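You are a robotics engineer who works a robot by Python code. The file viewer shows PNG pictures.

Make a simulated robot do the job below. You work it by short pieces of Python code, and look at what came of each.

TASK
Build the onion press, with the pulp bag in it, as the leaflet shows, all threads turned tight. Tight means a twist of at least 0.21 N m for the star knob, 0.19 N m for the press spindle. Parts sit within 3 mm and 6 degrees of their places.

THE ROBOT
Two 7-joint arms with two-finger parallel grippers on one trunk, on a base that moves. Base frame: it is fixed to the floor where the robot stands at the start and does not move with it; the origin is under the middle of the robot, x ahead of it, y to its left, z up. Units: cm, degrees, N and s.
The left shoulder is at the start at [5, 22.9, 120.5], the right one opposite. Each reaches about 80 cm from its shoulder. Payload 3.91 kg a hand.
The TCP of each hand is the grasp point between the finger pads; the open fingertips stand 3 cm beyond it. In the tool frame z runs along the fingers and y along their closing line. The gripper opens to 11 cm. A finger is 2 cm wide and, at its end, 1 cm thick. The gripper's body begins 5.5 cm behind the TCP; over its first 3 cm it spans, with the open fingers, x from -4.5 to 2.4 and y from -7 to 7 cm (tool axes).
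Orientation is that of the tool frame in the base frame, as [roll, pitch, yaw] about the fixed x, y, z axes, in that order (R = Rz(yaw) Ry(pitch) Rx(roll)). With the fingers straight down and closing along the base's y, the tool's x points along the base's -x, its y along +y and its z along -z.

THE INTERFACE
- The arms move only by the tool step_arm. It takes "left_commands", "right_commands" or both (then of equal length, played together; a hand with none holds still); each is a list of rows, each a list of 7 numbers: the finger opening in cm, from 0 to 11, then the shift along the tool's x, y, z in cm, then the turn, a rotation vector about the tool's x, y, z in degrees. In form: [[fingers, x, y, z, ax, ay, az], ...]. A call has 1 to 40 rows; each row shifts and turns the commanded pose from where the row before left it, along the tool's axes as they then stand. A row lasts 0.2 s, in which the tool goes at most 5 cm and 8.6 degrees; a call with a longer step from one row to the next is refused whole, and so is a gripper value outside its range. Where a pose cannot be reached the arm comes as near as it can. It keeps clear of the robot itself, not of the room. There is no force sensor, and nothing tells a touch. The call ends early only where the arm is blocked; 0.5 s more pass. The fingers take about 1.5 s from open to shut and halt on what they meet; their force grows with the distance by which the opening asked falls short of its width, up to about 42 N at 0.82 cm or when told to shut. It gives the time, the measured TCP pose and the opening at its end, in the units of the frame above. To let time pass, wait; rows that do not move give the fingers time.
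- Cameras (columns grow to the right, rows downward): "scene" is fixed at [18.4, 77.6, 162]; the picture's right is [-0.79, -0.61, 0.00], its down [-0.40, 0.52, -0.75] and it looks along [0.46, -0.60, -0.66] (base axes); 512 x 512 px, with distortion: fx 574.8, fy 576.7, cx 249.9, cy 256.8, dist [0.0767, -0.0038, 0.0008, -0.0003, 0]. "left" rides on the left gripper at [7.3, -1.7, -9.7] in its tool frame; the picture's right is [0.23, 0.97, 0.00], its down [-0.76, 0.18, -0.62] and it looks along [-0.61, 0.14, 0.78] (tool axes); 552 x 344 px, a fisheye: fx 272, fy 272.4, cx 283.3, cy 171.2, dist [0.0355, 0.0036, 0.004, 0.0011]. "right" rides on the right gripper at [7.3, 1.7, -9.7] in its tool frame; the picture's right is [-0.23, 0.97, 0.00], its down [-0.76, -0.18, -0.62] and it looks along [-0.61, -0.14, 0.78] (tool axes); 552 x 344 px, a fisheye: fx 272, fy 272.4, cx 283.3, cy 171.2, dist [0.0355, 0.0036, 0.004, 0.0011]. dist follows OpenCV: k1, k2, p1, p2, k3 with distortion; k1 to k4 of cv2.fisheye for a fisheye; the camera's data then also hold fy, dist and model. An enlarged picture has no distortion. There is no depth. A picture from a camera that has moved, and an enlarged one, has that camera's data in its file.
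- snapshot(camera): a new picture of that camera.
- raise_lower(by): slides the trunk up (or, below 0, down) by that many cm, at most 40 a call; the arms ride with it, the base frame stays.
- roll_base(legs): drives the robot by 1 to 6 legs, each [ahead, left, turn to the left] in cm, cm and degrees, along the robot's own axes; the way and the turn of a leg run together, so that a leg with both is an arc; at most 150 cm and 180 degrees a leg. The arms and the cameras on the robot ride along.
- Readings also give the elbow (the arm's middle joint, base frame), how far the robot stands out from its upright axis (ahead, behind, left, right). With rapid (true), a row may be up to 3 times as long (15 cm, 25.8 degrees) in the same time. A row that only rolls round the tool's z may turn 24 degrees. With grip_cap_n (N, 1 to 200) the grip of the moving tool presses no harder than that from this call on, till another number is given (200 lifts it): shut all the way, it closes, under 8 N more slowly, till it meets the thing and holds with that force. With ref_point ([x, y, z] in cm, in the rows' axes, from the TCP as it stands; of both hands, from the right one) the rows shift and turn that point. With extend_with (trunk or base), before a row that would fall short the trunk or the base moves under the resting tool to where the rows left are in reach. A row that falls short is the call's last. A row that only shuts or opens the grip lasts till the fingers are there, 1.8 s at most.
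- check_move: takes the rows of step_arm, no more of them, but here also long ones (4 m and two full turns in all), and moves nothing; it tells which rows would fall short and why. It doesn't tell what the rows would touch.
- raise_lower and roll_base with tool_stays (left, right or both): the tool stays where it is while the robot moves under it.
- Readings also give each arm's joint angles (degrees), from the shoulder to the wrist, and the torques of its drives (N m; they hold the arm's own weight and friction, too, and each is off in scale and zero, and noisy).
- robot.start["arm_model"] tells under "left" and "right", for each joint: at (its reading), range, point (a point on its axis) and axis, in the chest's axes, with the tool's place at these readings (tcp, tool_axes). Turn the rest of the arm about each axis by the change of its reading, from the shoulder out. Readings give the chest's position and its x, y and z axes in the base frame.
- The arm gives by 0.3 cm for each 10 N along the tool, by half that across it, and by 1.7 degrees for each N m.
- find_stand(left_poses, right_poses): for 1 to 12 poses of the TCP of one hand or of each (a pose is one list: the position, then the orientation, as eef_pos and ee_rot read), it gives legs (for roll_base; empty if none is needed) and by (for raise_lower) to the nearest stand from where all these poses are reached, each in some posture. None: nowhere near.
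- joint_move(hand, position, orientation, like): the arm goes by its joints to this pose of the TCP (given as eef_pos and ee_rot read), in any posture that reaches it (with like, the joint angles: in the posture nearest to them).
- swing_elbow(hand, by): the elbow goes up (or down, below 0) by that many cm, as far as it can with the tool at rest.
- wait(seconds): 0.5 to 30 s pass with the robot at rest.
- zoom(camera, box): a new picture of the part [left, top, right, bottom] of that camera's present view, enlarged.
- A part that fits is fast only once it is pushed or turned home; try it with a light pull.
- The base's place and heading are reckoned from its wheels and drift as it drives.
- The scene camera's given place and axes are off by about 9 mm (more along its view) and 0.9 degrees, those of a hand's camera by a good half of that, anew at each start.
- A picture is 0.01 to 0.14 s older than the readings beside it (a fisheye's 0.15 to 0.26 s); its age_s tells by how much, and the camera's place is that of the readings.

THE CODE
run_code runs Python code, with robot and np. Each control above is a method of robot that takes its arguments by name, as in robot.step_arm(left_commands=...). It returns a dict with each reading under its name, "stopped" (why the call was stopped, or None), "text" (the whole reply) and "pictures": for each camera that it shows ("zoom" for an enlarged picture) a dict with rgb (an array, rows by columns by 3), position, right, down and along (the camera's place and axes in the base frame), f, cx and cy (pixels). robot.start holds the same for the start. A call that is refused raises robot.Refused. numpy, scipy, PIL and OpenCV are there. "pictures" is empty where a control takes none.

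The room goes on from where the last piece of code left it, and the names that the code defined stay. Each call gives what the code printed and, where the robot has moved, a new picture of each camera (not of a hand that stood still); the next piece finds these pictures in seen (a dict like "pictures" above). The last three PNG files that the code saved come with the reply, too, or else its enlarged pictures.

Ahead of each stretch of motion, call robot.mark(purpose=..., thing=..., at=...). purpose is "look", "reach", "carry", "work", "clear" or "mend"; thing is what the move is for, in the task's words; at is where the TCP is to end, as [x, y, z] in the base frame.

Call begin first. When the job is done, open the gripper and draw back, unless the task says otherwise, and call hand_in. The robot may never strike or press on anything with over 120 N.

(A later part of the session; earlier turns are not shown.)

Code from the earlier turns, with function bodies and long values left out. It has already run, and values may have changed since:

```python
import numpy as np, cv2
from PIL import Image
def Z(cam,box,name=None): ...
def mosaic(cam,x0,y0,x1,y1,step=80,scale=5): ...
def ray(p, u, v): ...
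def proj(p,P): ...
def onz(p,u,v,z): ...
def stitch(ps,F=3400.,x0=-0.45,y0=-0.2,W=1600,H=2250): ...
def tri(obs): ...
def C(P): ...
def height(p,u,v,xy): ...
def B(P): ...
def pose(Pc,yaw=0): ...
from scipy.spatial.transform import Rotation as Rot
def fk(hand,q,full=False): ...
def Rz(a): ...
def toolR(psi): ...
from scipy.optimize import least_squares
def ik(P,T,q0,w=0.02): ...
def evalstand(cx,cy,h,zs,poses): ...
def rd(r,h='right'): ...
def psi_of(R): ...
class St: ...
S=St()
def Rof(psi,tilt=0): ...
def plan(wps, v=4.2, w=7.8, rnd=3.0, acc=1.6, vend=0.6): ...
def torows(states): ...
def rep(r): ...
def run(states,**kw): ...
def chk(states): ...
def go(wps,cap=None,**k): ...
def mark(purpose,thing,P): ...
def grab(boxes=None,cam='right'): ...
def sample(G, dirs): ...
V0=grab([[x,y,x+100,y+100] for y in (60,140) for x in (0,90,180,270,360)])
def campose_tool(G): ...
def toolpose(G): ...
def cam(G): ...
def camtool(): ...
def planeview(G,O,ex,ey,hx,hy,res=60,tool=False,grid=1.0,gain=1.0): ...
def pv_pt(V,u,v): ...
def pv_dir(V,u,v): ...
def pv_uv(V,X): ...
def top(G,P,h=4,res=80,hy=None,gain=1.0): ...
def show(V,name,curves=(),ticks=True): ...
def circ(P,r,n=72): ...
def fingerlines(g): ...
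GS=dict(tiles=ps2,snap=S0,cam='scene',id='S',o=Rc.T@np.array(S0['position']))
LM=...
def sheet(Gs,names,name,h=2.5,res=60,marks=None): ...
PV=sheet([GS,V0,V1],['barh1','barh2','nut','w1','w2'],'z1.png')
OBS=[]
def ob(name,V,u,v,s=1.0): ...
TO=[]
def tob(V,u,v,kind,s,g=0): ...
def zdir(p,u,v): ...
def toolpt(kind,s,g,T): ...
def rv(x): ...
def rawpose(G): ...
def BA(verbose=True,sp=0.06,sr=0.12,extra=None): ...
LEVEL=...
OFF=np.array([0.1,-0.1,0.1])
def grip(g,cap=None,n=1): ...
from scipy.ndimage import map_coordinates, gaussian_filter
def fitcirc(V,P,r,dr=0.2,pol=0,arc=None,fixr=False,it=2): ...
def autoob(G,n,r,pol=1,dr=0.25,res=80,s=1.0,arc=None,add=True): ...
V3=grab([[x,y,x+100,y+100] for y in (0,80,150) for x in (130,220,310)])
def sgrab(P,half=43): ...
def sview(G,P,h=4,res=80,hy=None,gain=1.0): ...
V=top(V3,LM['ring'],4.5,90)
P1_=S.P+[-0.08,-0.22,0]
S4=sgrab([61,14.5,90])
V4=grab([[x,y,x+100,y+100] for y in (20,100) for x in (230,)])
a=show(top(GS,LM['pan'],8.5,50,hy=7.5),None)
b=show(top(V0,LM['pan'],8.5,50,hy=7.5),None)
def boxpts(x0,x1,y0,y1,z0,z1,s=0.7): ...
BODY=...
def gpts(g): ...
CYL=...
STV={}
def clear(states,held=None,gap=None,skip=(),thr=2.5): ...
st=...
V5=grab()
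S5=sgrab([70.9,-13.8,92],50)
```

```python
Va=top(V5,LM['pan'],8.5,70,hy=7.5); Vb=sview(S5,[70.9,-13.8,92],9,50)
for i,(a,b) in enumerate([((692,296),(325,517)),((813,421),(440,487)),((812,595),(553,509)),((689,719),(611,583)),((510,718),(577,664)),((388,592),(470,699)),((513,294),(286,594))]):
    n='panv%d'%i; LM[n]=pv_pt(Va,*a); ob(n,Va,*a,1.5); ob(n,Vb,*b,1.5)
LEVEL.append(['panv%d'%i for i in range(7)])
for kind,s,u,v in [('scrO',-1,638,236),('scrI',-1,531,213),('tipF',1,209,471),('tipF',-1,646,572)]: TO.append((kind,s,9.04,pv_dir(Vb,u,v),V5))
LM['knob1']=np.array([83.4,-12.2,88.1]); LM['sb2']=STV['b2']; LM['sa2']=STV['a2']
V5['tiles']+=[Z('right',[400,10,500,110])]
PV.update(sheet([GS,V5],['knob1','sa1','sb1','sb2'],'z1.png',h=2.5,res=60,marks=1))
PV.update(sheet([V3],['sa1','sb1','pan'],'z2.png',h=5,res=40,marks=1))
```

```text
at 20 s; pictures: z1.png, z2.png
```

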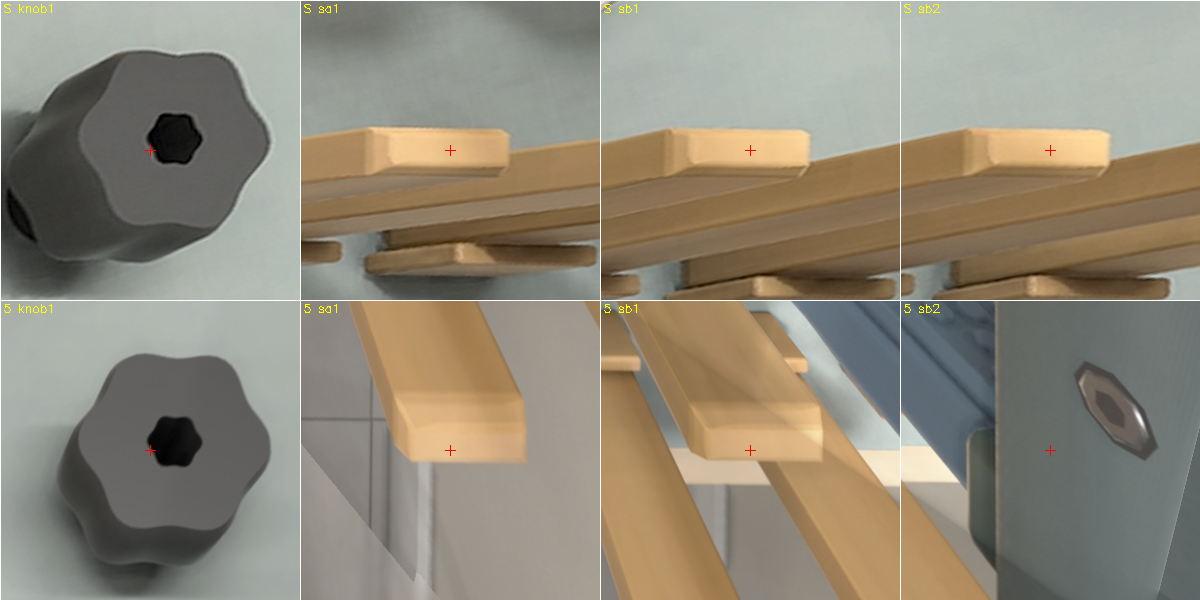

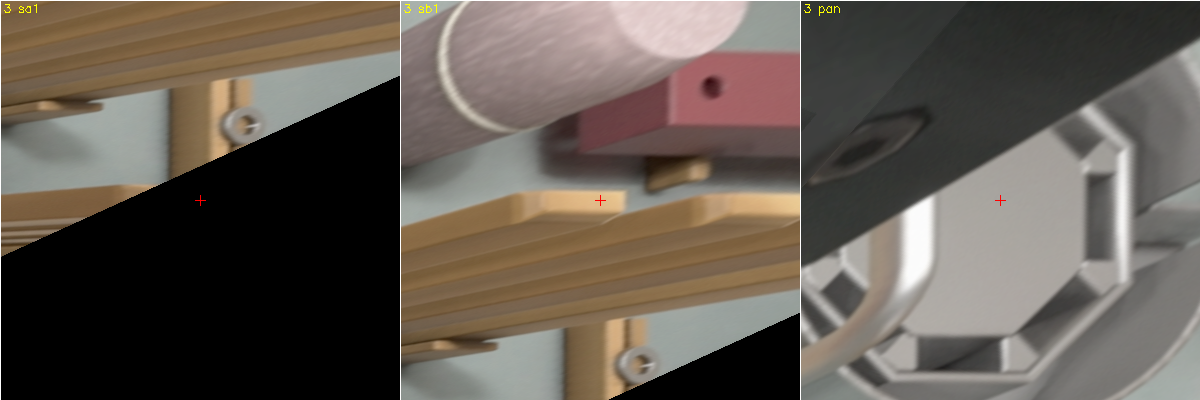

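```python
ob('knob1',PV[('S','knob1')],174,138); ob('knob1',PV[(5,'knob1')],174,141)
ob('sa1',PV[(5,'sa1')],168,146,1.5); ob('sb1',PV[(5,'sb1')],164,145,1.5)
ob('sb1',PV[(3,'sb1')],181,203,2); ob('barh1',PV[(3,'sb1')],312,87,1.5); ob('w1',PV[(3,'sb1')],237,364,1.5)
ob('panv3',PV[(3,'pan')],212,335,2); ob('panv4',PV[(3,'pan')],108,334,2); ob('panv2',PV[(3,'pan')],286,268,2)
LEVEL.append(['knob1','knob2'])
BA()
```

```text
panv5 S 0.215
cost 33.55808155205003 dc [ 0.31  0.42 -1.08] [0.04 0.02 0.06] dr [-0.18 -0.28  0.6 ] [0.07 0.12 0.08]
scene [-0.01 -0.53  0.46 -0.03 -1.03 -0.48] [0.2  0.21 0.31 0.11 0.12 0.1 ]
T [ 0.93  0.08  0.39  2.27  4.6   2.53 -6.39  0.96  0.03] stands []
0 [-0.01 -0.03 -0.02  0.11  0.04 -0.06] vs cmd [ 0.16 -0.1   0.2 ] [ 0.11  0.04 -0.06]
1 [ 0.01 -0.    0.03 -0.15  0.23  0.15] vs cmd [ 0.1  -0.12  0.09] [0.15 0.16 0.13]
2 [ 0.03  0.   -0.02  0.07 -0.05 -0.04] vs cmd [ 0.07 -0.06 -0.07] [-0.04 -0.21  0.02]
3 [ 0.01 -0.01  0.06 -0.08 -0.02 -0.05] vs cmd [0.16 0.09 0.27] [ 0.12 -0.03 -0.14]
5 [-0.04  0.05 -0.04 -0.07 -0.08 -0.1 ] vs cmd [0.25 0.06 0.04] [-0.12 -0.13  0.15]
barh1 [ 71.08 -35.17  88.35] [0.06 0.08 0.09]
barh2 [ 70.77 -52.76  88.35] [0.08 0.14 0.09]
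glass [ 82.71 -27.72  91.74] [0.06 0.07 0.1 ]
hoopv0 [ 81.24 -33.89  88.41] [0.06 0.1  0.11]
hoopv1 [ 79.23 -35.82  88.41] [0.06 0.11 0.11]
hoopv2 [ 79.19 -38.56  88.41] [0.07 0.12 0.11]
hoopv3 [ 85.91 -35.89  88.41] [0.08 0.11 0.11]
knob1 [ 83.54 -12.58  88.12] [0.08 0.08 0.11]
knob2 [ 58.27 -51.27  88.12] [0.11 0.19 0.11]
lugBL [75.44 18.75 93.86] [0.12 0.07 0.14]
lugBR [75.49  9.77 93.86] [0.11 0.08 0.14]
lugFL [66.49 18.7  93.86] [0.09 0.07 0.14]
lugFR [66.52  9.79 93.86] [0.09 0.08 0.14]
nut [ 70.92 -43.94  89.18] [0.07 0.13 0.11]
panv0 [ 74.18 -15.61  87.83] [0.06 0.08 0.08]
panv1 [ 72.31 -17.37  87.83] [0.05 0.08 0.08]
panv2 [ 69.77 -17.36  87.83] [0.05 0.08 0.08]
panv3 [ 67.96 -15.54  87.83] [0.05 0.08 0.08]
panv4 [ 67.96 -12.92  87.83] [0.05 0.07 0.08]
panv5 [ 69.8  -11.15  87.83] [0.06 0.07 0.08]
panv6 [ 74.2  -12.99  87.84] [0.05 0.07 0.08]
ring [61.32 14.23 87.09] [0.08 0.06 0.18]
sa1 [ 55.9  -12.79  94.61] [0.06 0.07 0.07]
sa4 [ 55.69 -26.86  94.61] [0.07 0.11 0.08]
sb1 [ 61.9  -12.88  94.61] [0.05 0.06 0.07]
sb4 [ 61.68 -26.97  94.61] [0.07 0.11 0.08]
w1 [ 60.47 -35.9   87.06] [0.07 0.09 0.09]
w2 [ 56.51 -35.84  87.06] [0.11 0.16 0.1 ]
at 20 s; pictures: none, as the robot has not moved
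```

```python
Pp=np.array([70.84,-14.30,89.68])
mark('reach','juice pan',Pp)
go([(Pp+[0,0,2.4],-90.4,9.05),(Pp,-90.4,9.05)],rnd=0.6,acc=0.9,vend=0.35)
LM['pan']=np.array([71.07,-14.26,87.83])
V6=grab([[x,y,x+100,y+100] for y in (40,120) for x in (160,240,320)])
show(top(V6,LM['pan'],7,70),'z1.png',[[LM['pan']]])
print(toolpose(V6)[0])
```

```text
t 21.0 cmd [ 70.84 -14.3   89.68] -90.4 meas-cmd [ 0.04 -0.07  0.02] [-0.2 -0.1  0. ] gap 9.04 stop None
   q [77.2, 64.9, -94.5, 94.3, -96.9, 74.5, -43.5] tau [8.79, 1.72, 6.56, -0.24, -0.28, -0.22, -0.03] chest [ 17.15   9.24 120.37] elb [ 49.38 -33.84 117.1 ]
[ 70.97 -14.41  89.73]
at 21 s; pictures: scene, right, z1.png
```

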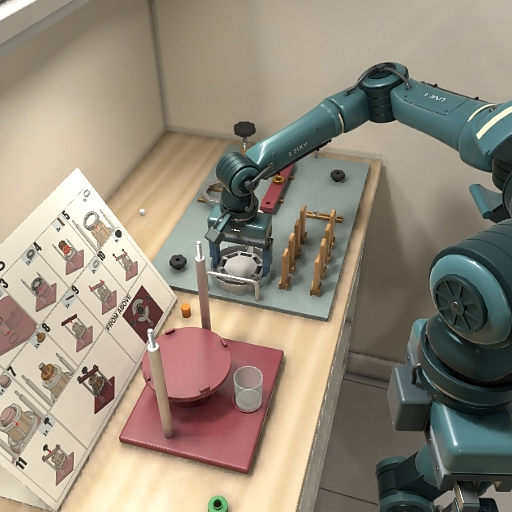

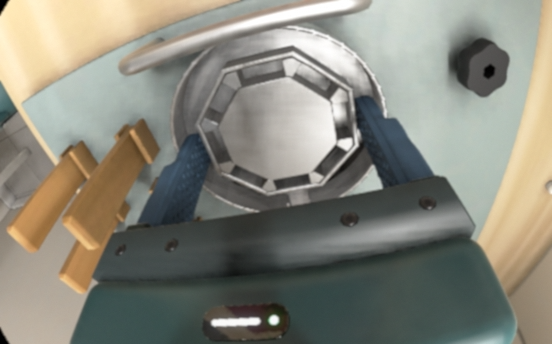

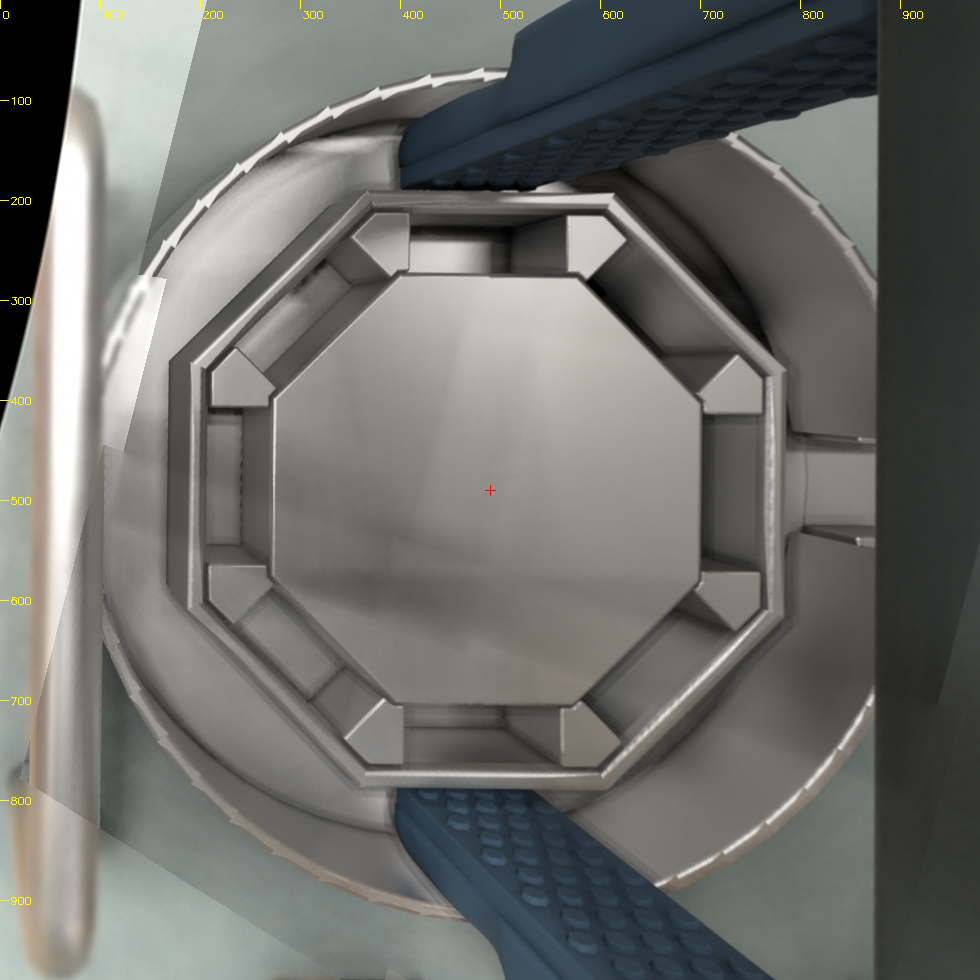

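```python
grip(0,35)
held=np.vstack([circ([0,0,3.6],6.0,36),circ([0,0,1.4],6.0,36),boxpts(-7.9,-6,-0.8,0.8,2.4,3.6)])
CYL.update(postR=(71.0,5.45,0.85,106.7),studR=(71,5.45,0.42,109.8),postL=(71,23.05,0.85,106.7),studL=(71,23.05,0.42,109.8),disc=(71,14.25,7,93.9))
Ph=np.array([70.85,14.25,99.3])
st=plan([(Pp+[0,0,8],-90.4,0),([70.5,-10,113],-115,0),([70.5,2,117],-150,0),([70.85,14.25,117],-180,0),(Ph,-180,0)],rnd=[4,7,5,4]); print(len(st)); clear(st,held,gap=8.6)
chk(st)
```

```text
t 21.7 cmd [ 70.84 -14.3   89.68] -90.4 meas-cmd [ 0.04 -0.07  0.03] [-0.2 -0.1  0. ] gap 8.66 stop None
   q [77.2, 65.0, -94.5, 94.4, -97.0, 74.5, -43.5] tau [9.12, 1.64, 6.37, -0.47, -0.19, -0.2, -0.08] chest [ 17.14   9.23 120.37] elb [ 49.62 -33.49 117.07]
21
clear {'postR': (1.75, 19.0), 'studR': (1.99, 15.7), 'postL': (1.95, 19.0), 'studL': (2.38, 18.0), 'disc': (1.9, 21.0), 'stb1': (1.79, 0.0), 'stb2': (2.31, 0.0)}
21 rows: every row is in reach
at 22 s; pictures: scene, right
```

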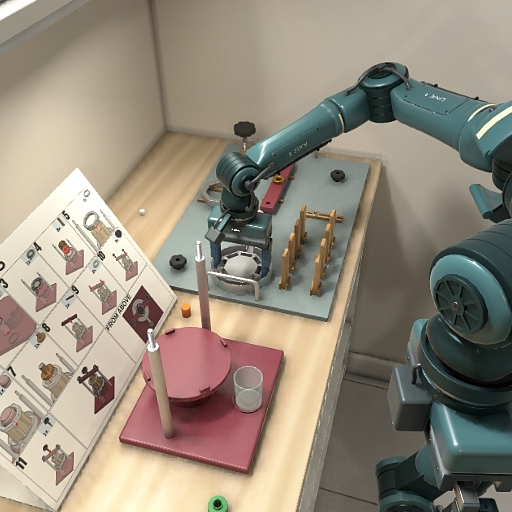

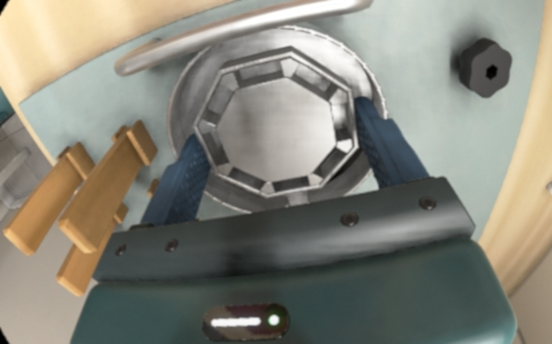

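```python
mark('carry','juice pan',[70.85,14.25,97.2])
st=plan([(Pp+[0,-0.9,1.0],-90.4,0),(Pp+[0,-1.0,8],-90.4,0),([70.5,-10,113],-115,0),([70.5,2,117],-150,0),([70.85,14.25,117],-180,0),(Ph,-180,0)],rnd=[0.3,3,7,5,4],acc=1.2); print(st[:4,:4])
clear(st,held,gap=8.6)
run(st)
V7=grab()
S7=sgrab([71,14.25,96],60); S7['tiles']+=sgrab([66,17,94])['tiles']+sgrab([74,17,94])['tiles']
show(top(V7,[71,14.25,93.86],9,60),'z1.png',[[LM[n]] for n in ('lugFL','lugFR','lugBL','lugBR')]); show(sview(S7,[71,14.25,96],9,55),'z2.png')
```

```text
[[ 70.84 -14.84  90.28 -90.4 ]
 [ 70.84 -15.22  92.15 -90.4 ]
 [ 70.84 -15.25  95.28 -90.45]
 [ 70.8  -14.69  99.29 -93.21]]
clear {'postR': (1.75, 20.0), 'studR': (2.14, 16.3), 'postL': (1.95, 20.0), 'studL': (2.38, 18.7), 'disc': (1.9, 22.0), 'stb1': (1.79, 0.0), 'stb2': (2.1, 1.0)}
t 27.3 cmd [70.85 14.25 99.3 ] -180.0 meas-cmd [ 0.16 -0.14  0.14] [0.3 0.3 0.1] gap 8.66 stop None
   q [91.5, 23.1, -96.4, 78.0, -87.2, 84.4, 70.2] tau [15.06, 0.08, 8.06, -1.29, -0.21, -0.08, -0.06] chest [ 17.26   9.38 120.6 ] elb [ 58.93 -13.56 121.24]
at 27 s; pictures: scene, right, z1.png, z2.png
```

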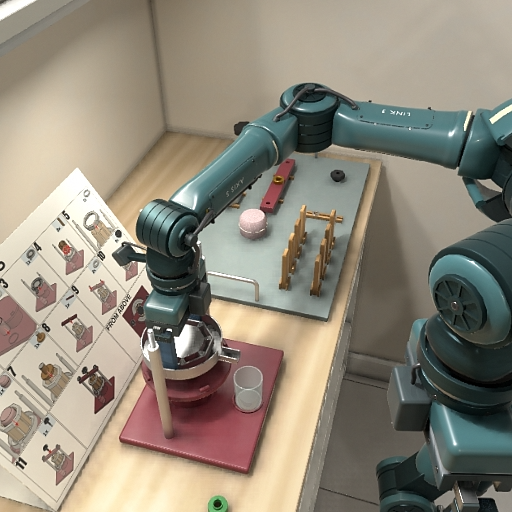

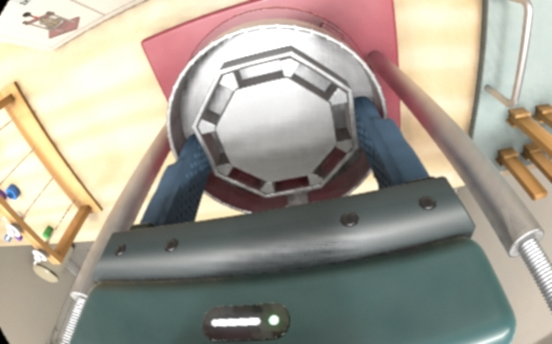

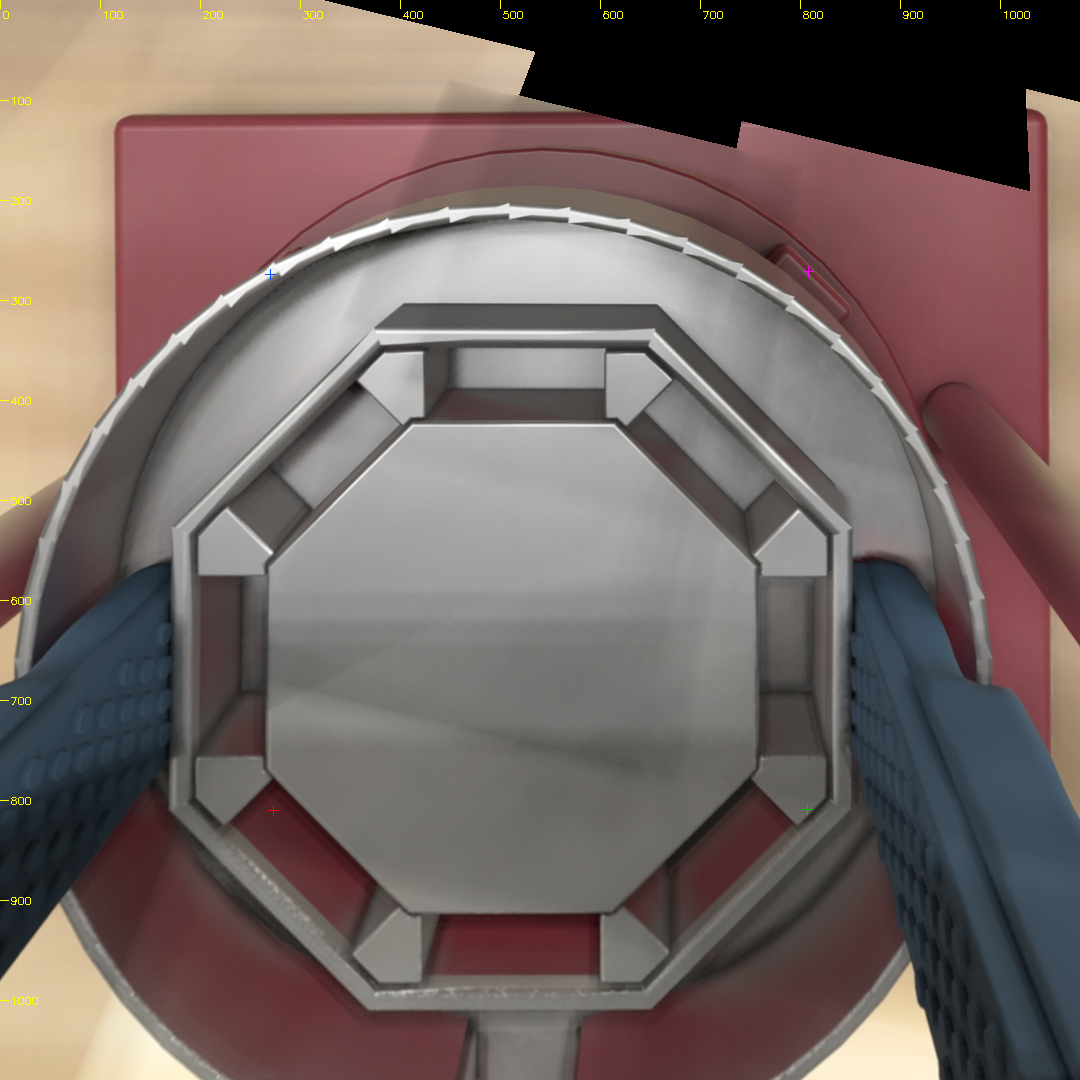

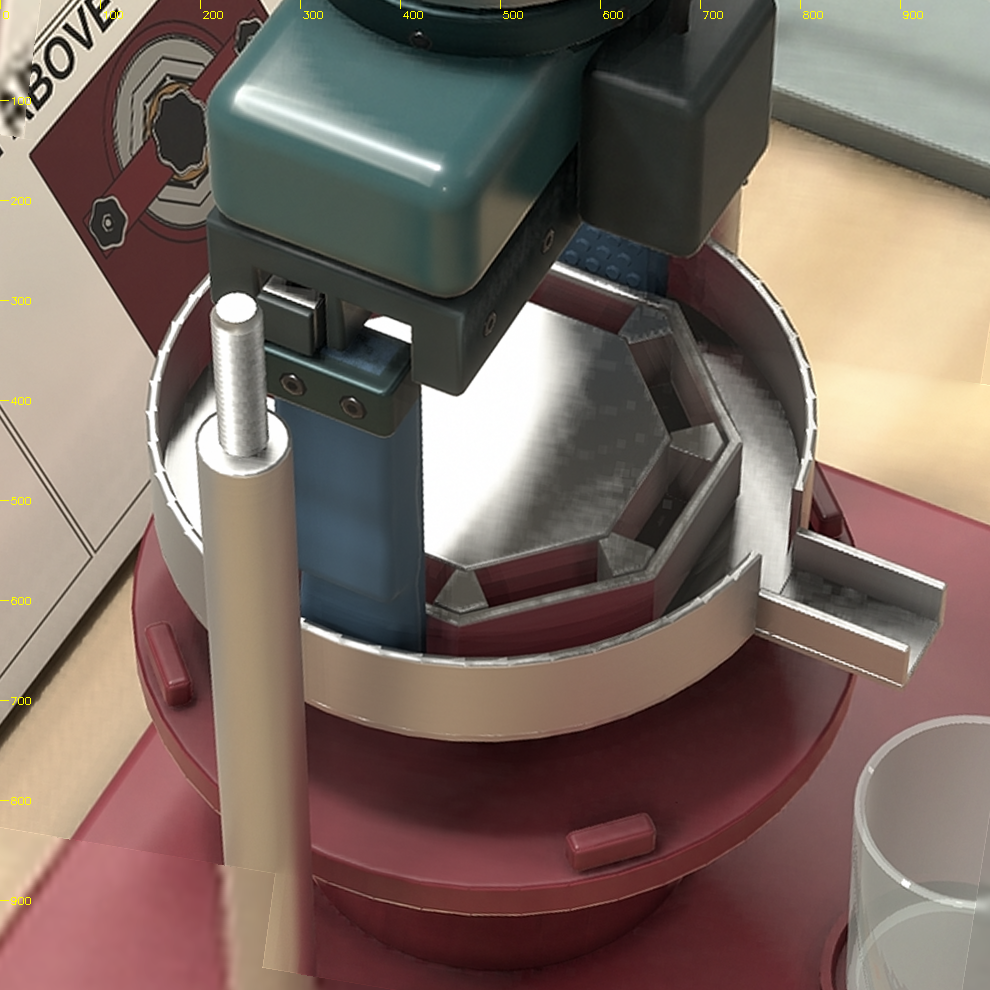

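```python
Va=top(V7,[71,14.25,93.86],9,60); Vb=sview(S7,[71,14.25,96],9,55)
for i,(a,b) in enumerate([((757,770),(624,338)),((612,913),(670,437)),((410,912),(610,532)),((267,768),(466,568))]):
    n='pan7v%d'%i; LM[n]=pv_pt(Va,*a)+[1.5,0,3.5]; ob(n,Va,*a,1.5); ob(n,Vb,*b,1.5)
LEVEL.append(['pan7v%d'%i for i in range(4)])
V7['tiles']+=[Z('right',[452,190,552,290]),Z('right',[30,240,134,344])]
LM['shR']=np.array([71,5.45,106.7]); LM['shL']=np.array([71,23.05,106.7]); LM['topR']=np.array([71,5.45,109.8]); LM['topL']=np.array([71,23.05,109.8])
PV.update(sheet([GS,V7],['lugBR','shR','shL','topR','topL'],'z1.png',h=1.5,res=100,marks=1))
```

```text
at 27 s; pictures: z1.png
```

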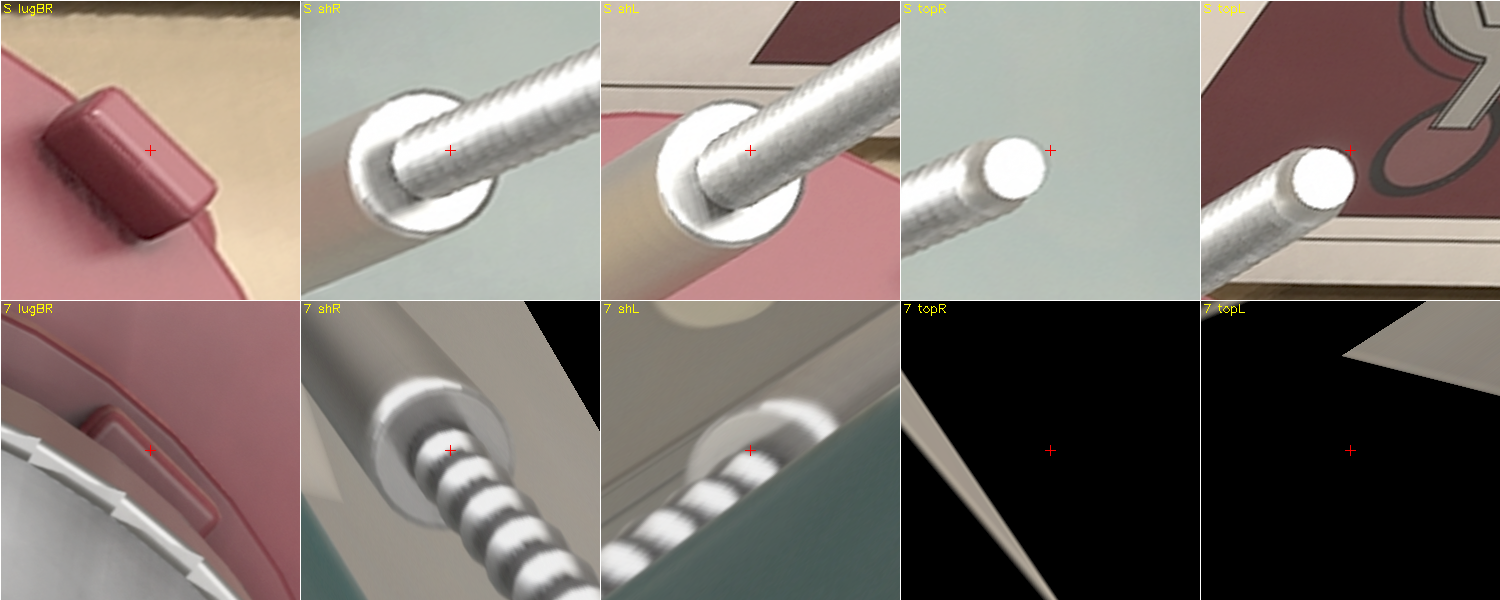

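```python
ob('lugBR',PV[(7,'lugBR')],151,173); ob('shR',PV[('S','shR')],123,162); ob('shR',PV[(7,'shR')],144,156,2); ob('shL',PV[('S','shL')],130,172); ob('shL',PV[(7,'shL')],160,177,3)
LEVEL.append(['shR','shL'])
BA(False)
for n in ['lugFL','lugFR','lugBL','lugBR','shR','shL','ring']+['pan7v%d'%i for i in range(4)]: print(n,LM[n])
def fitoct(V,P,ap,yaw=0,dr=0.15,pol=0,sides=range(8),frac=0.7):
    g=gaussian_filter(V['rgb'].astype(float),(1,1,0)); x=np.r_[P[0],P[1],ap,yaw]; z=P[2]
    for it in range(2):
        pts=[]
        for k in sides:
            a=np.radians(45*k+x[3]); n=np.array([np.cos(a),np.sin(a),0]); tg=np.array([-n[1],n[0],0])
            t=np.arange(-dr/(it+1),dr/(it+1),0.004)
            for s in np.linspace(-1,1,11)*x[2]*0.414*frac:
                Q=np.r_[x[:2],z]+tg*s+n*(x[2]+t[:,None]); uv=pv_uv(V,Q)
                pr=np.stack([map_coordinates(g[...,c],[uv[:,1],uv[:,0]],order=1) for c in range(3)],-1); d=np.gradient(pr,axis=0)
                sc=np.linalg.norm(d,axis=-1) if pol==0 else pol*d.sum(-1); pts.append((k,*Q[sc.argmax()][:2]))
        pts=np.array(pts)
        f=lambda y:(pts[:,1]-y[0])*np.cos(np.radians(45*pts[:,0]+y[3]))+(pts[:,2]-y[1])*np.sin(np.radians(45*pts[:,0]+y[3]))-y[2]
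        so=least_squares(f,x,loss='cauchy',f_scale=0.012); x=so.x
    return x,np.mean(np.abs(so.fun)<0.025)
def octa(P,ap,yaw=0): a=np.radians(np.arange(9)*45+22.5+yaw); return np.array(P,float)+ap/np.cos(np.pi/8)*np.c_[np.cos(a),np.sin(a),0*a]
zp=LM['pan7v0'][2]; P,R=toolpose(V7); print('tool',P,psi_of(R),np.degrees(Rot.from_matrix(R@toolR(-180).T).as_rotvec()))
V=top(V7,[71,14.25,zp],5,90); x,q=fitoct(V,[P[0]-0.1,P[1],zp],3.1,dr=0.25,pol=-1); print(x,q)
show(V,'z1.png',[octa([x[0],x[1],zp],x[2],x[3])])
ctr=np.mean([LM[n] for n in ['lugFL','lugFR','lugBL','lugBR']],0); print(ctr,(LM['shR']+LM['shL'])/2, np.degrees(np.arctan2(-(LM['shL']-LM['shR'])[0],(LM['shL']-LM['shR'])[1])))
```

```text
panv5 S 0.219
cost 37.50766559215411 dc [ 0.31  0.41 -1.06] [0.04 0.02 0.05] dr [-0.2  -0.3   0.57] [0.06 0.11 0.08]
scene [-0.15 -0.83  0.4   0.03 -1.07 -0.39] [0.17 0.15 0.28 0.1  0.11 0.07]
T [ 0.94  0.07  0.39  2.28  4.58  2.52 -6.38  0.96  0.03] stands []
lugFL [66.39 18.69 94.05]
lugFR [66.42  9.83 94.05]
lugBL [75.3  18.76 94.05]
lugBR [75.34  9.83 94.05]
shR [ 70.89   5.5  106.6 ]
shL [ 70.75  23.04 106.6 ]
ring [61.25 14.25 87.3 ]
pan7v0 [69.92 10.97 97.7 ]
pan7v1 [68.11 12.8  97.71]
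pan7v2 [68.11 15.35 97.71]
pan7v3 [69.96 17.18 97.71]
tool [71.06 14.06 99.53] -179.9387755746801 [0.32 0.32 0.06]
[71.22 14.08  3.11 -0.14] 0.9772727272727273
[70.86 14.28 94.05] [ 70.82  14.27 106.6 ] 0.4591269658633459
at 27 s; pictures: z1.png
```

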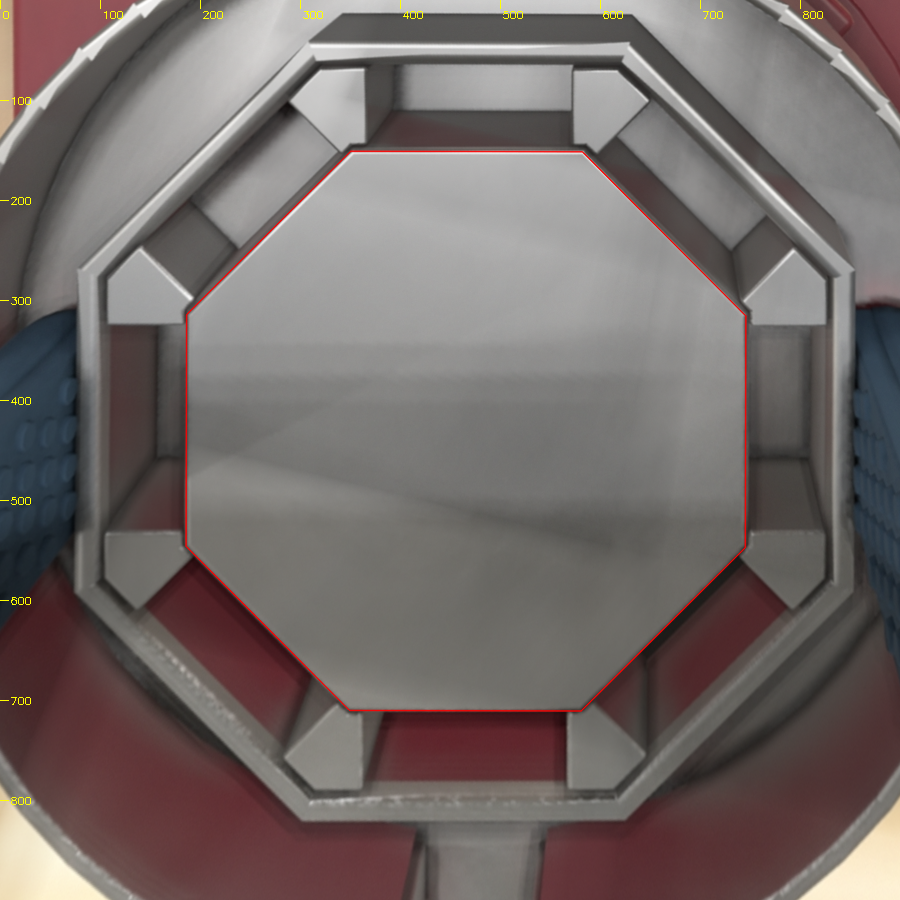

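```python
CTR=np.array([70.85,14.28,93.6])
go([(S.P+[-0.37,0.2,-0.9],-179.6,0),(S.P+[-0.37,0.2,-1.7],-179.6,0)],rnd=0.4,acc=0.7,vend=0.3)
V8=grab([[x,y,x+100,y+100] for y in (0,80) for x in (150,230,310)]+[[230,130,330,230]])
S8=sgrab([71,14.25,95],55); S8['tiles']+=sgrab([66,14,94])['tiles']+sgrab([72,18,94])['tiles']
P,R=toolpose(V8); zp=P[2]-1.83; V=top(V8,[71,14.25,zp],7.5,65); x,q=fitoct(V,[P[0]+0.15,P[1],zp],3.1,dr=0.25,pol=-1); print(P,x,q)
cv=[octa([x[0],x[1],zp],x[2],x[3]),circ([x[0],x[1],zp-1.73],6.0)]+[[LM[n]] for n in ('lugFL','lugFR','lugBL','lugBR')]
show(V,'z1.png',cv); show(sview(S8,[71,14.25,95],8,65),'z2.png',cv)
```

```text
t 28.4 cmd [70.48 14.45 97.6 ] -179.6 meas-cmd [0.27 0.06 0.14] [0.2 0.3 0.1] gap 8.66 stop None
   q [89.9, 22.5, -97.1, 78.1, -88.3, 82.9, 70.4] tau [14.0, 0.12, 7.59, -1.23, -0.28, -0.23, -0.09] chest [ 17.27   9.37 120.6 ] elb [ 58.99 -13.3  120.28]
[70.79 14.25 97.89] [70.94 14.26  3.11  0.45] 0.9886363636363636
at 28 s; pictures: scene, right, z1.png, z2.png
```

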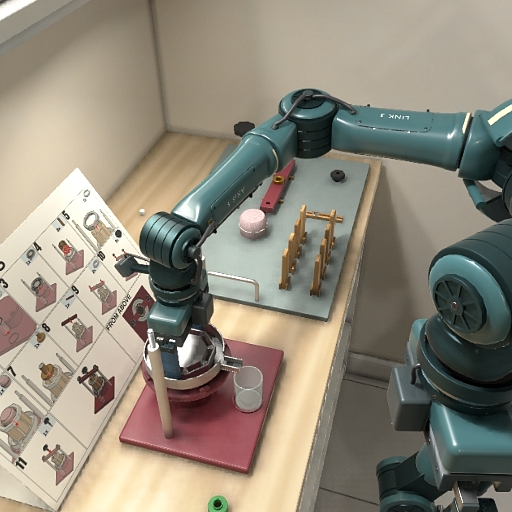

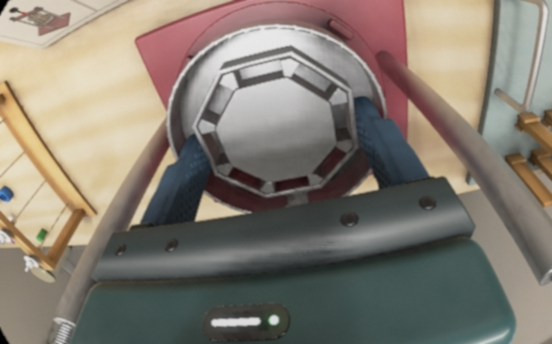

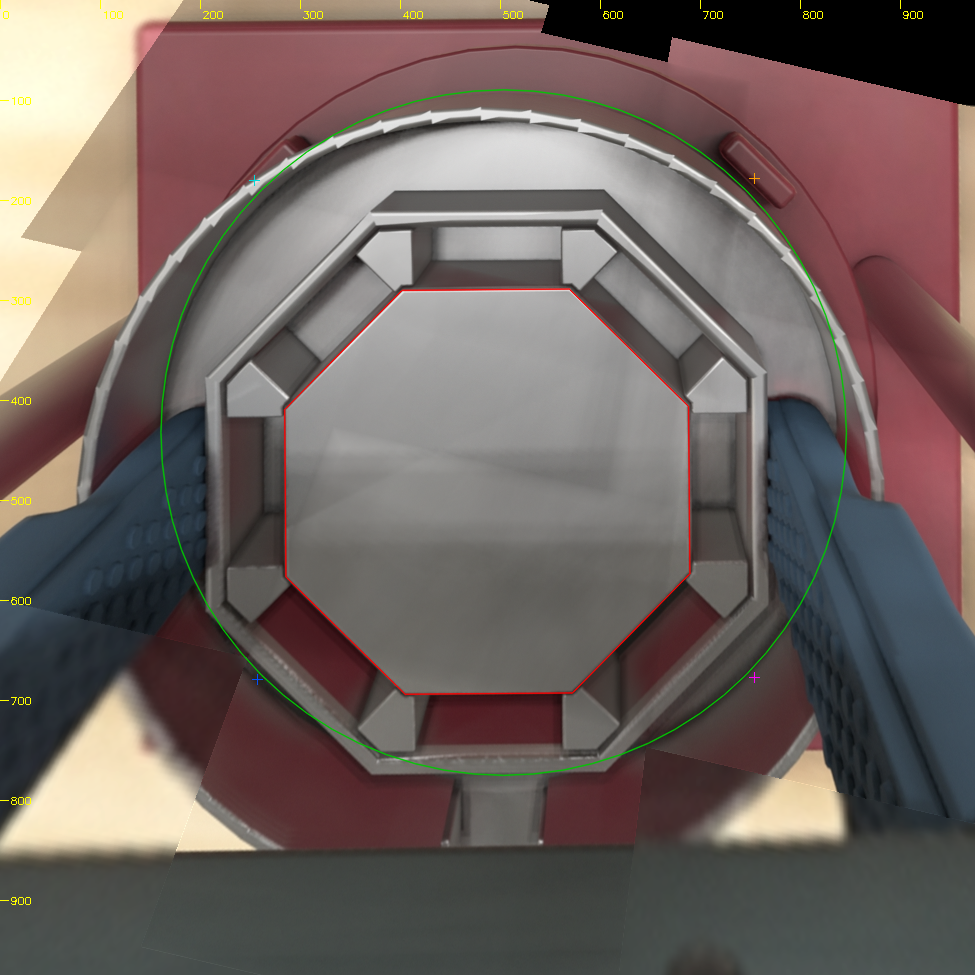

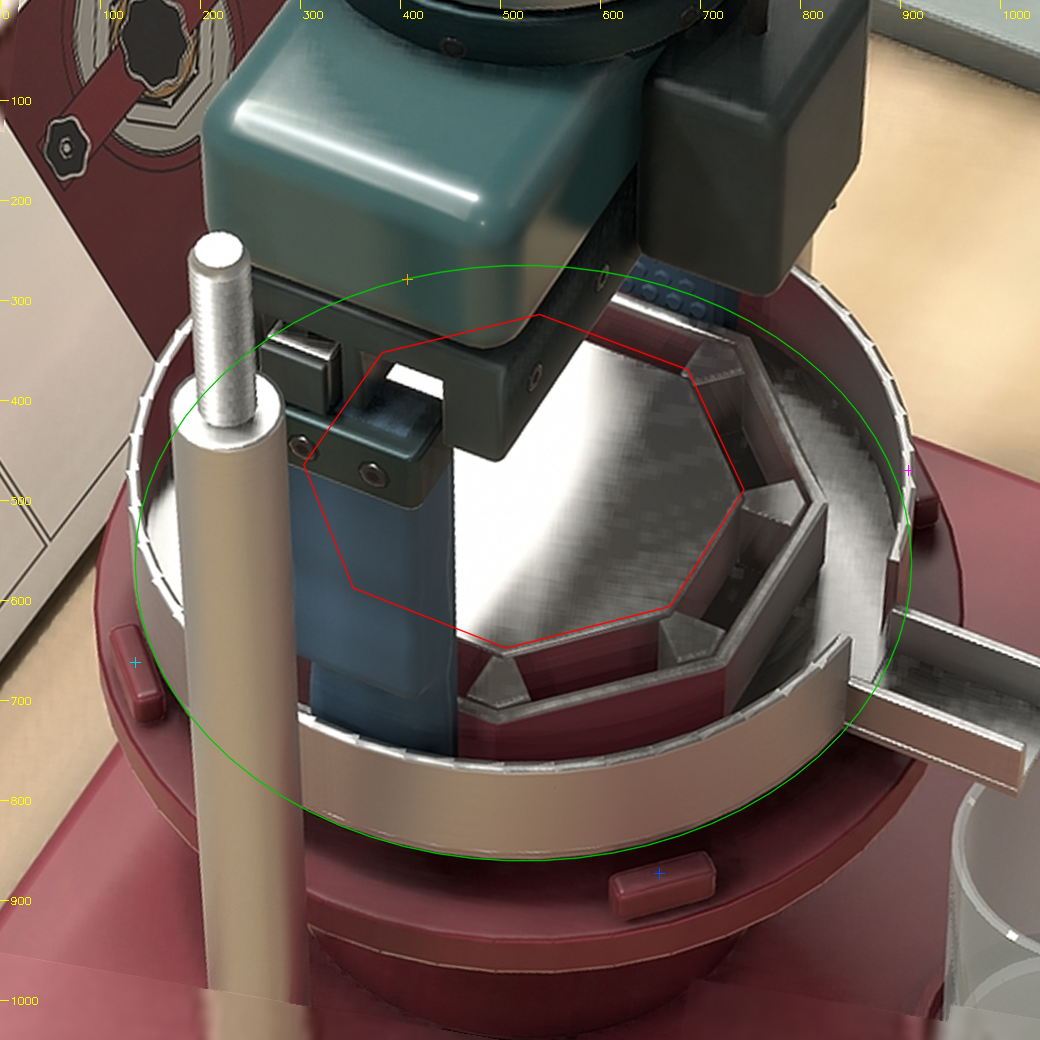

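```python
Va=V; Vb=sview(S8,[71,14.25,95],8,65)
for i,(a,b) in enumerate([((690,573),(688,371)),((573,691),(743,493)),((405,694),(671,609)),((286,576),(505,651))]):
    n='pan8v%d'%i; LM[n]=pv_pt(Va,*a); ob(n,Va,*a,1.3); ob(n,Vb,*b,1.3)
LEVEL.append(['pan8v%d'%i for i in range(4)])
V8['tiles']+=[Z('right',[290,0,382,92])]
PV.update(sheet([GS,V8,V0],['lugBR','lugBL'],'z1.png',h=1.5,res=100,marks=1))
```

```text
at 28 s; pictures: z1.png
```

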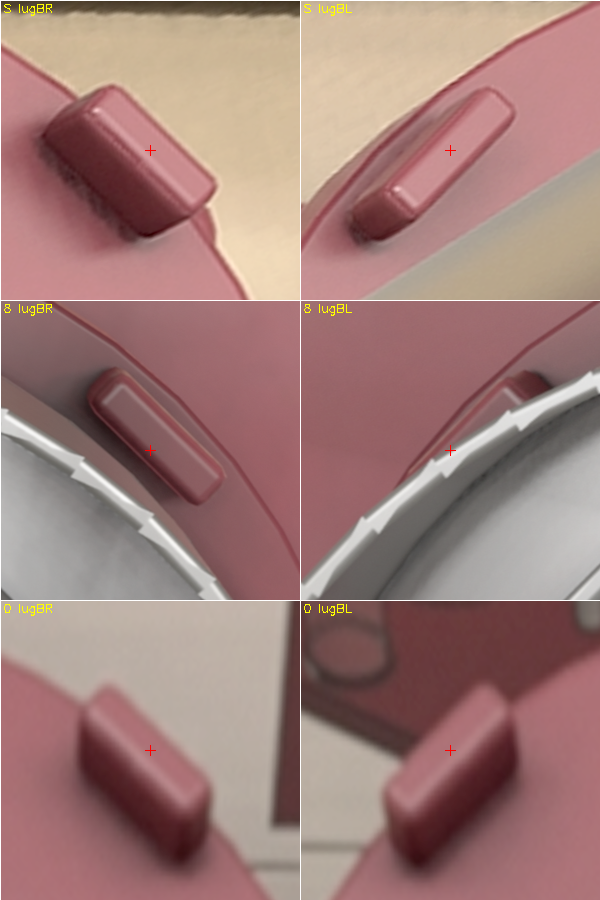

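```python
OBS[:]=[o for o in OBS if not (o[0] in('lugBR','lugBL') and o[1]['id'] in('S',0)) and o[0]!='panv5']
ob('lugBR',PV[('S','lugBR')],156,146); ob('lugBL',PV[('S','lugBL')],153,149); ob('lugBR',PV[(0,'lugBR')],148,146); ob('lugBL',PV[(0,'lugBL')],150,146); ob('lugBR',PV[(8,'lugBR')],160,138)
BA(False)
for n in ['lugFL','lugFR','lugBL','lugBR','shR','shL','ring']+['pan8v%d'%i for i in range(4)]: print(n,LM[n])
zp=LM['pan8v0'][2]; P,R=toolpose(V8); V=top(V8,[71,14.25,zp],5,90); x,q=fitoct(V,[P[0]+0.15,P[1],zp],3.1,dr=0.25,pol=-1); print(P,P-rawpose(V8)[0],x,q)
ctr=np.mean([LM[n] for n in ['lugFL','lugFR','lugBL','lugBR']],0); print(ctr,(LM['shR']+LM['shL'])/2)
```

```text
cost 34.23979620723136 dc [ 0.3   0.41 -1.06] [0.04 0.02 0.05] dr [-0.19 -0.28  0.6 ] [0.06 0.11 0.08]
scene [-0.11 -0.83  0.47  0.05 -1.04 -0.39] [0.17 0.14 0.27 0.1  0.11 0.07]
T [ 0.93  0.07  0.39  2.27  4.59  2.52 -6.38  0.95  0.03] stands []
lugFL [66.39 18.68 94.05]
lugFR [66.43  9.82 94.05]
lugBL [75.32 18.72 94.05]
lugBR [75.38  9.79 94.05]
shR [ 70.91   5.46 106.58]
shL [ 70.78  23.01 106.59]
ring [61.25 14.24 87.3 ]
pan8v0 [69.65 11.2  96.09]
pan8v1 [67.83 13.   96.09]
pan8v2 [67.79 15.58 96.09]
pan8v3 [69.61 17.41 96.09]
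[70.73 14.31 97.9 ] [-0.05  0.06  0.  ] [70.9  14.32  3.1   0.37] 0.9772727272727273
[70.88 14.25 94.05] [ 70.84  14.23 106.58]
at 28 s; pictures: none, as the robot has not moved
```

```python
go([(S.P+[-0.04,-0.06,-0.78],-179.6,0)],acc=0.4,vend=0.2)
S9=sgrab([71,14.25,95],55); S9['tiles']+=sgrab([66,14,94])['tiles']+sgrab([72,18,94])['tiles']
V9=grab([[x,y,x+100,y+100] for y in (0,80) for x in (150,230,310)]+[[230,130,330,230]])
P,R=toolpose(V9); zp=P[2]-1.81; V=top(V9,[71,14.25,zp],7.5,55); x,q=fitoct(V,[P[0]+0.15,P[1],zp],3.1,dr=0.25,pol=-1); print(P,x,q)
show(V,'z1.png'); show(sview(S9,[71,14.25,95],8,65),'z2.png',[circ([70.87,14.25,93.6],6.0)])
```

```text
t 29.2 cmd [70.44 14.39 96.82] -179.6 meas-cmd [ 0.03 -0.08  0.26] [0.2 0.3 0.1] gap 8.66 stop None
   q [89.3, 22.7, -97.4, 78.4, -88.8, 82.3, 70.7] tau [13.82, 0.18, 7.74, -0.32, -0.1, -0.3, -0.07] chest [ 17.28   9.36 120.6 ] elb [ 59.32 -13.19 119.88]
[70.6  14.13 97.19] [70.77 14.14  3.1   0.3 ] 0.9886363636363636
at 29 s; pictures: scene, right, z1.png, z2.png
```

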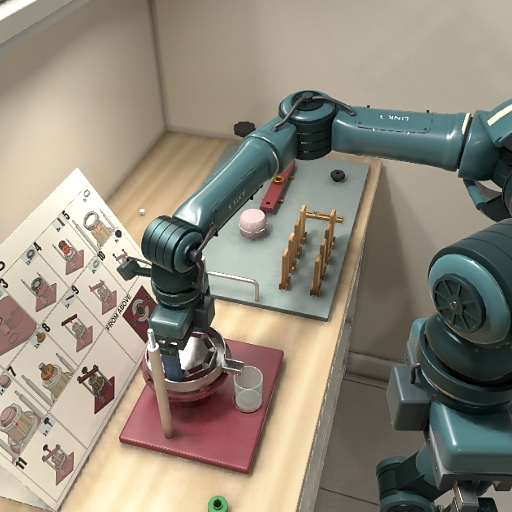

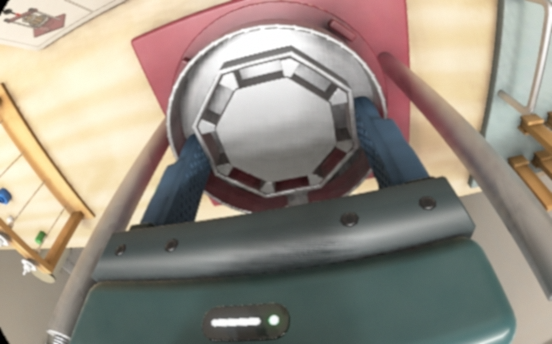

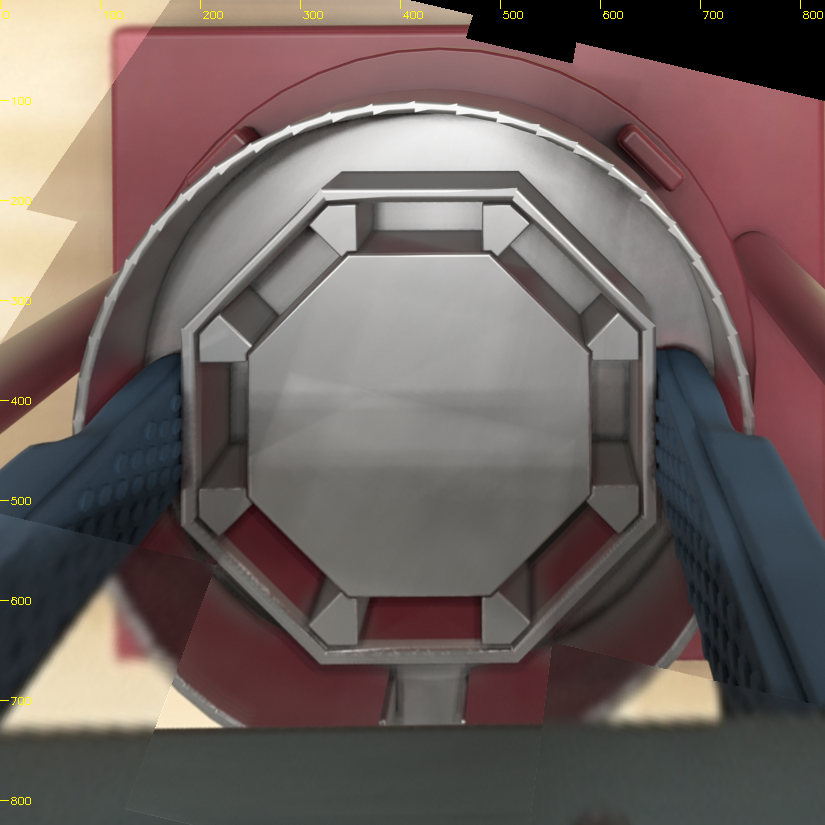

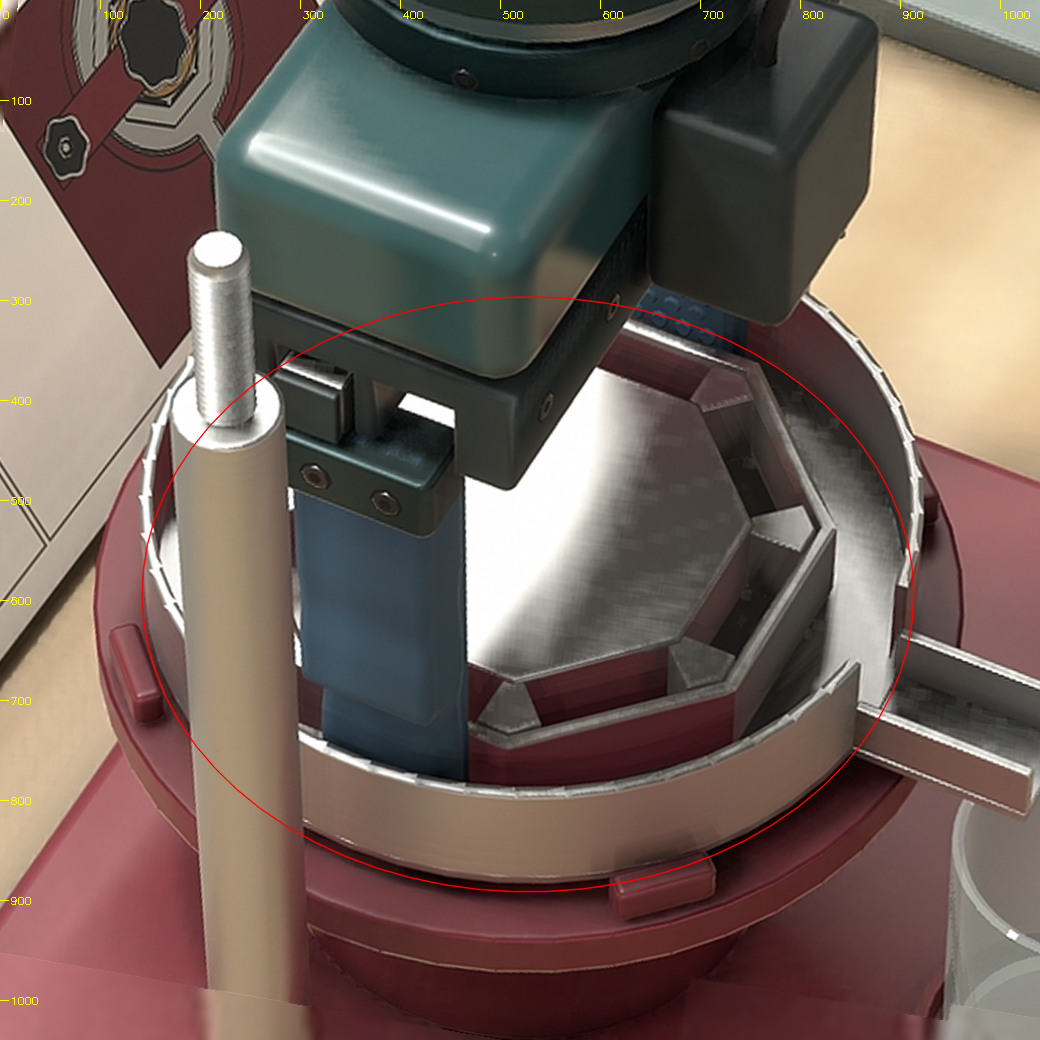

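```python
mark('clear','juice pan',S.P+[0,0,8])
grip(9.1)
S10=sgrab([71,14.25,95],55); S10['tiles']+=sgrab([66,14,94])['tiles']+sgrab([72,18,94])['tiles']
show(sview(S10,[71,14.25,95],8,60),'z2.png',[circ([70.87,14.25,93.6],6.0)])
for i in range(4):
    for row in 'ab':
        STV[row+str(i+1)]=LM['s%s1'%row]+(LM['s%s4'%row]-LM['s%s1'%row])*i/3
        CYL['st'+row+str(i+1)]=(*STV[row+str(i+1)][:2],1.15,94.65)
print(STV)
CYL.update(postR=(70.9,5.46,0.8,106.6),studR=(70.9,5.46,0.42,109.7),postL=(70.8,23.02,0.8,106.6),studL=(70.8,23.02,0.42,109.7),disc=(70.87,14.25,6.1,96.0))
OFF=np.array([0.15,-0.05,0.12])
def gripTCP(T,psi,tilt,depth=2.0):
    look=np.array([np.cos(np.radians(psi)),np.sin(np.radians(psi)),0])
    tip=np.array(T)+look*(0.35 if tilt else 0)+[0,0,-depth]; return tip-3*Rof(psi,tilt)[:,2]
Pk=gripTCP(STV['b1'],-90.9,-25)-OFF; print(Pk)
st=plan([(S.P+[0,0,9],-179.6,9.1,0),([63,12,109],-160,6,0),([59,-1,106],-118,3.5,-12),(Pk+[0,0.6,5],-90.9,3,-25),(Pk+[0,0,2.6],-90.9,3,-25)],rnd=[3,5,5,1.5]); print(len(st)); clear(st); chk(st)
# clearance of the tilted hand at the two places by the posts
sv=(S.P.copy(),S.psi,S.tilt,S.g)
for y in (-3.53,3.53):
    S.P=gripTCP([70.85,14.25+y,102.35],0.4,-25)-OFF; S.psi=0.4; S.tilt=-25; S.g=2
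    clear(np.array([np.r_[S.P+[0,0,4],0.4,2,-25]]))
S.P,S.psi,S.tilt,S.g=sv
```

```text
t 30.8 cmd [70.44 14.39 96.82] -179.6 meas-cmd [ 0.01 -0.07  0.15] [0.2 0.3 0.1] gap 9.17 stop None
   q [89.2, 22.7, -97.4, 78.4, -88.9, 82.2, 70.8] tau [12.73, -0.58, 6.4, -1.29, -0.27, -0.17, -0.04] chest [ 17.22   9.37 120.6 ] elb [ 59.19 -13.41 120.23]
{'a1': array([ 55.92, -12.81,  94.63]), 'b1': array([ 61.91, -12.9 ,  94.63]), 'a2': array([ 55.85, -17.49,  94.63]), 'b2': array([ 61.84, -17.59,  94.63]), 'a3': array([ 55.78, -22.17,  94.63]), 'b3': array([ 61.76, -22.27,  94.63]), 'a4': array([ 55.71, -26.85,  94.63]), 'b4': array([ 61.69, -26.95,  94.63])}
[ 61.77 -11.93  95.23]
18
clear {'postR': (1.74, 0.0), 'studR': (2.09, 3.3), 'postL': (1.54, 0.0), 'studL': (1.92, 0.0), 'disc': (-1.64, 0.3), 'sta1': (2.38, 18.0), 'stb1': (0.48, 18.0)}
18 rows: every row is in reach
clear {'postR': (1.96, 0.0), 'studR': (0.68, 0.0)}
clear {'postL': (1.94, 0.0), 'studL': (0.65, 0.0)}
at 31 s; pictures: scene, right, z2.png
```

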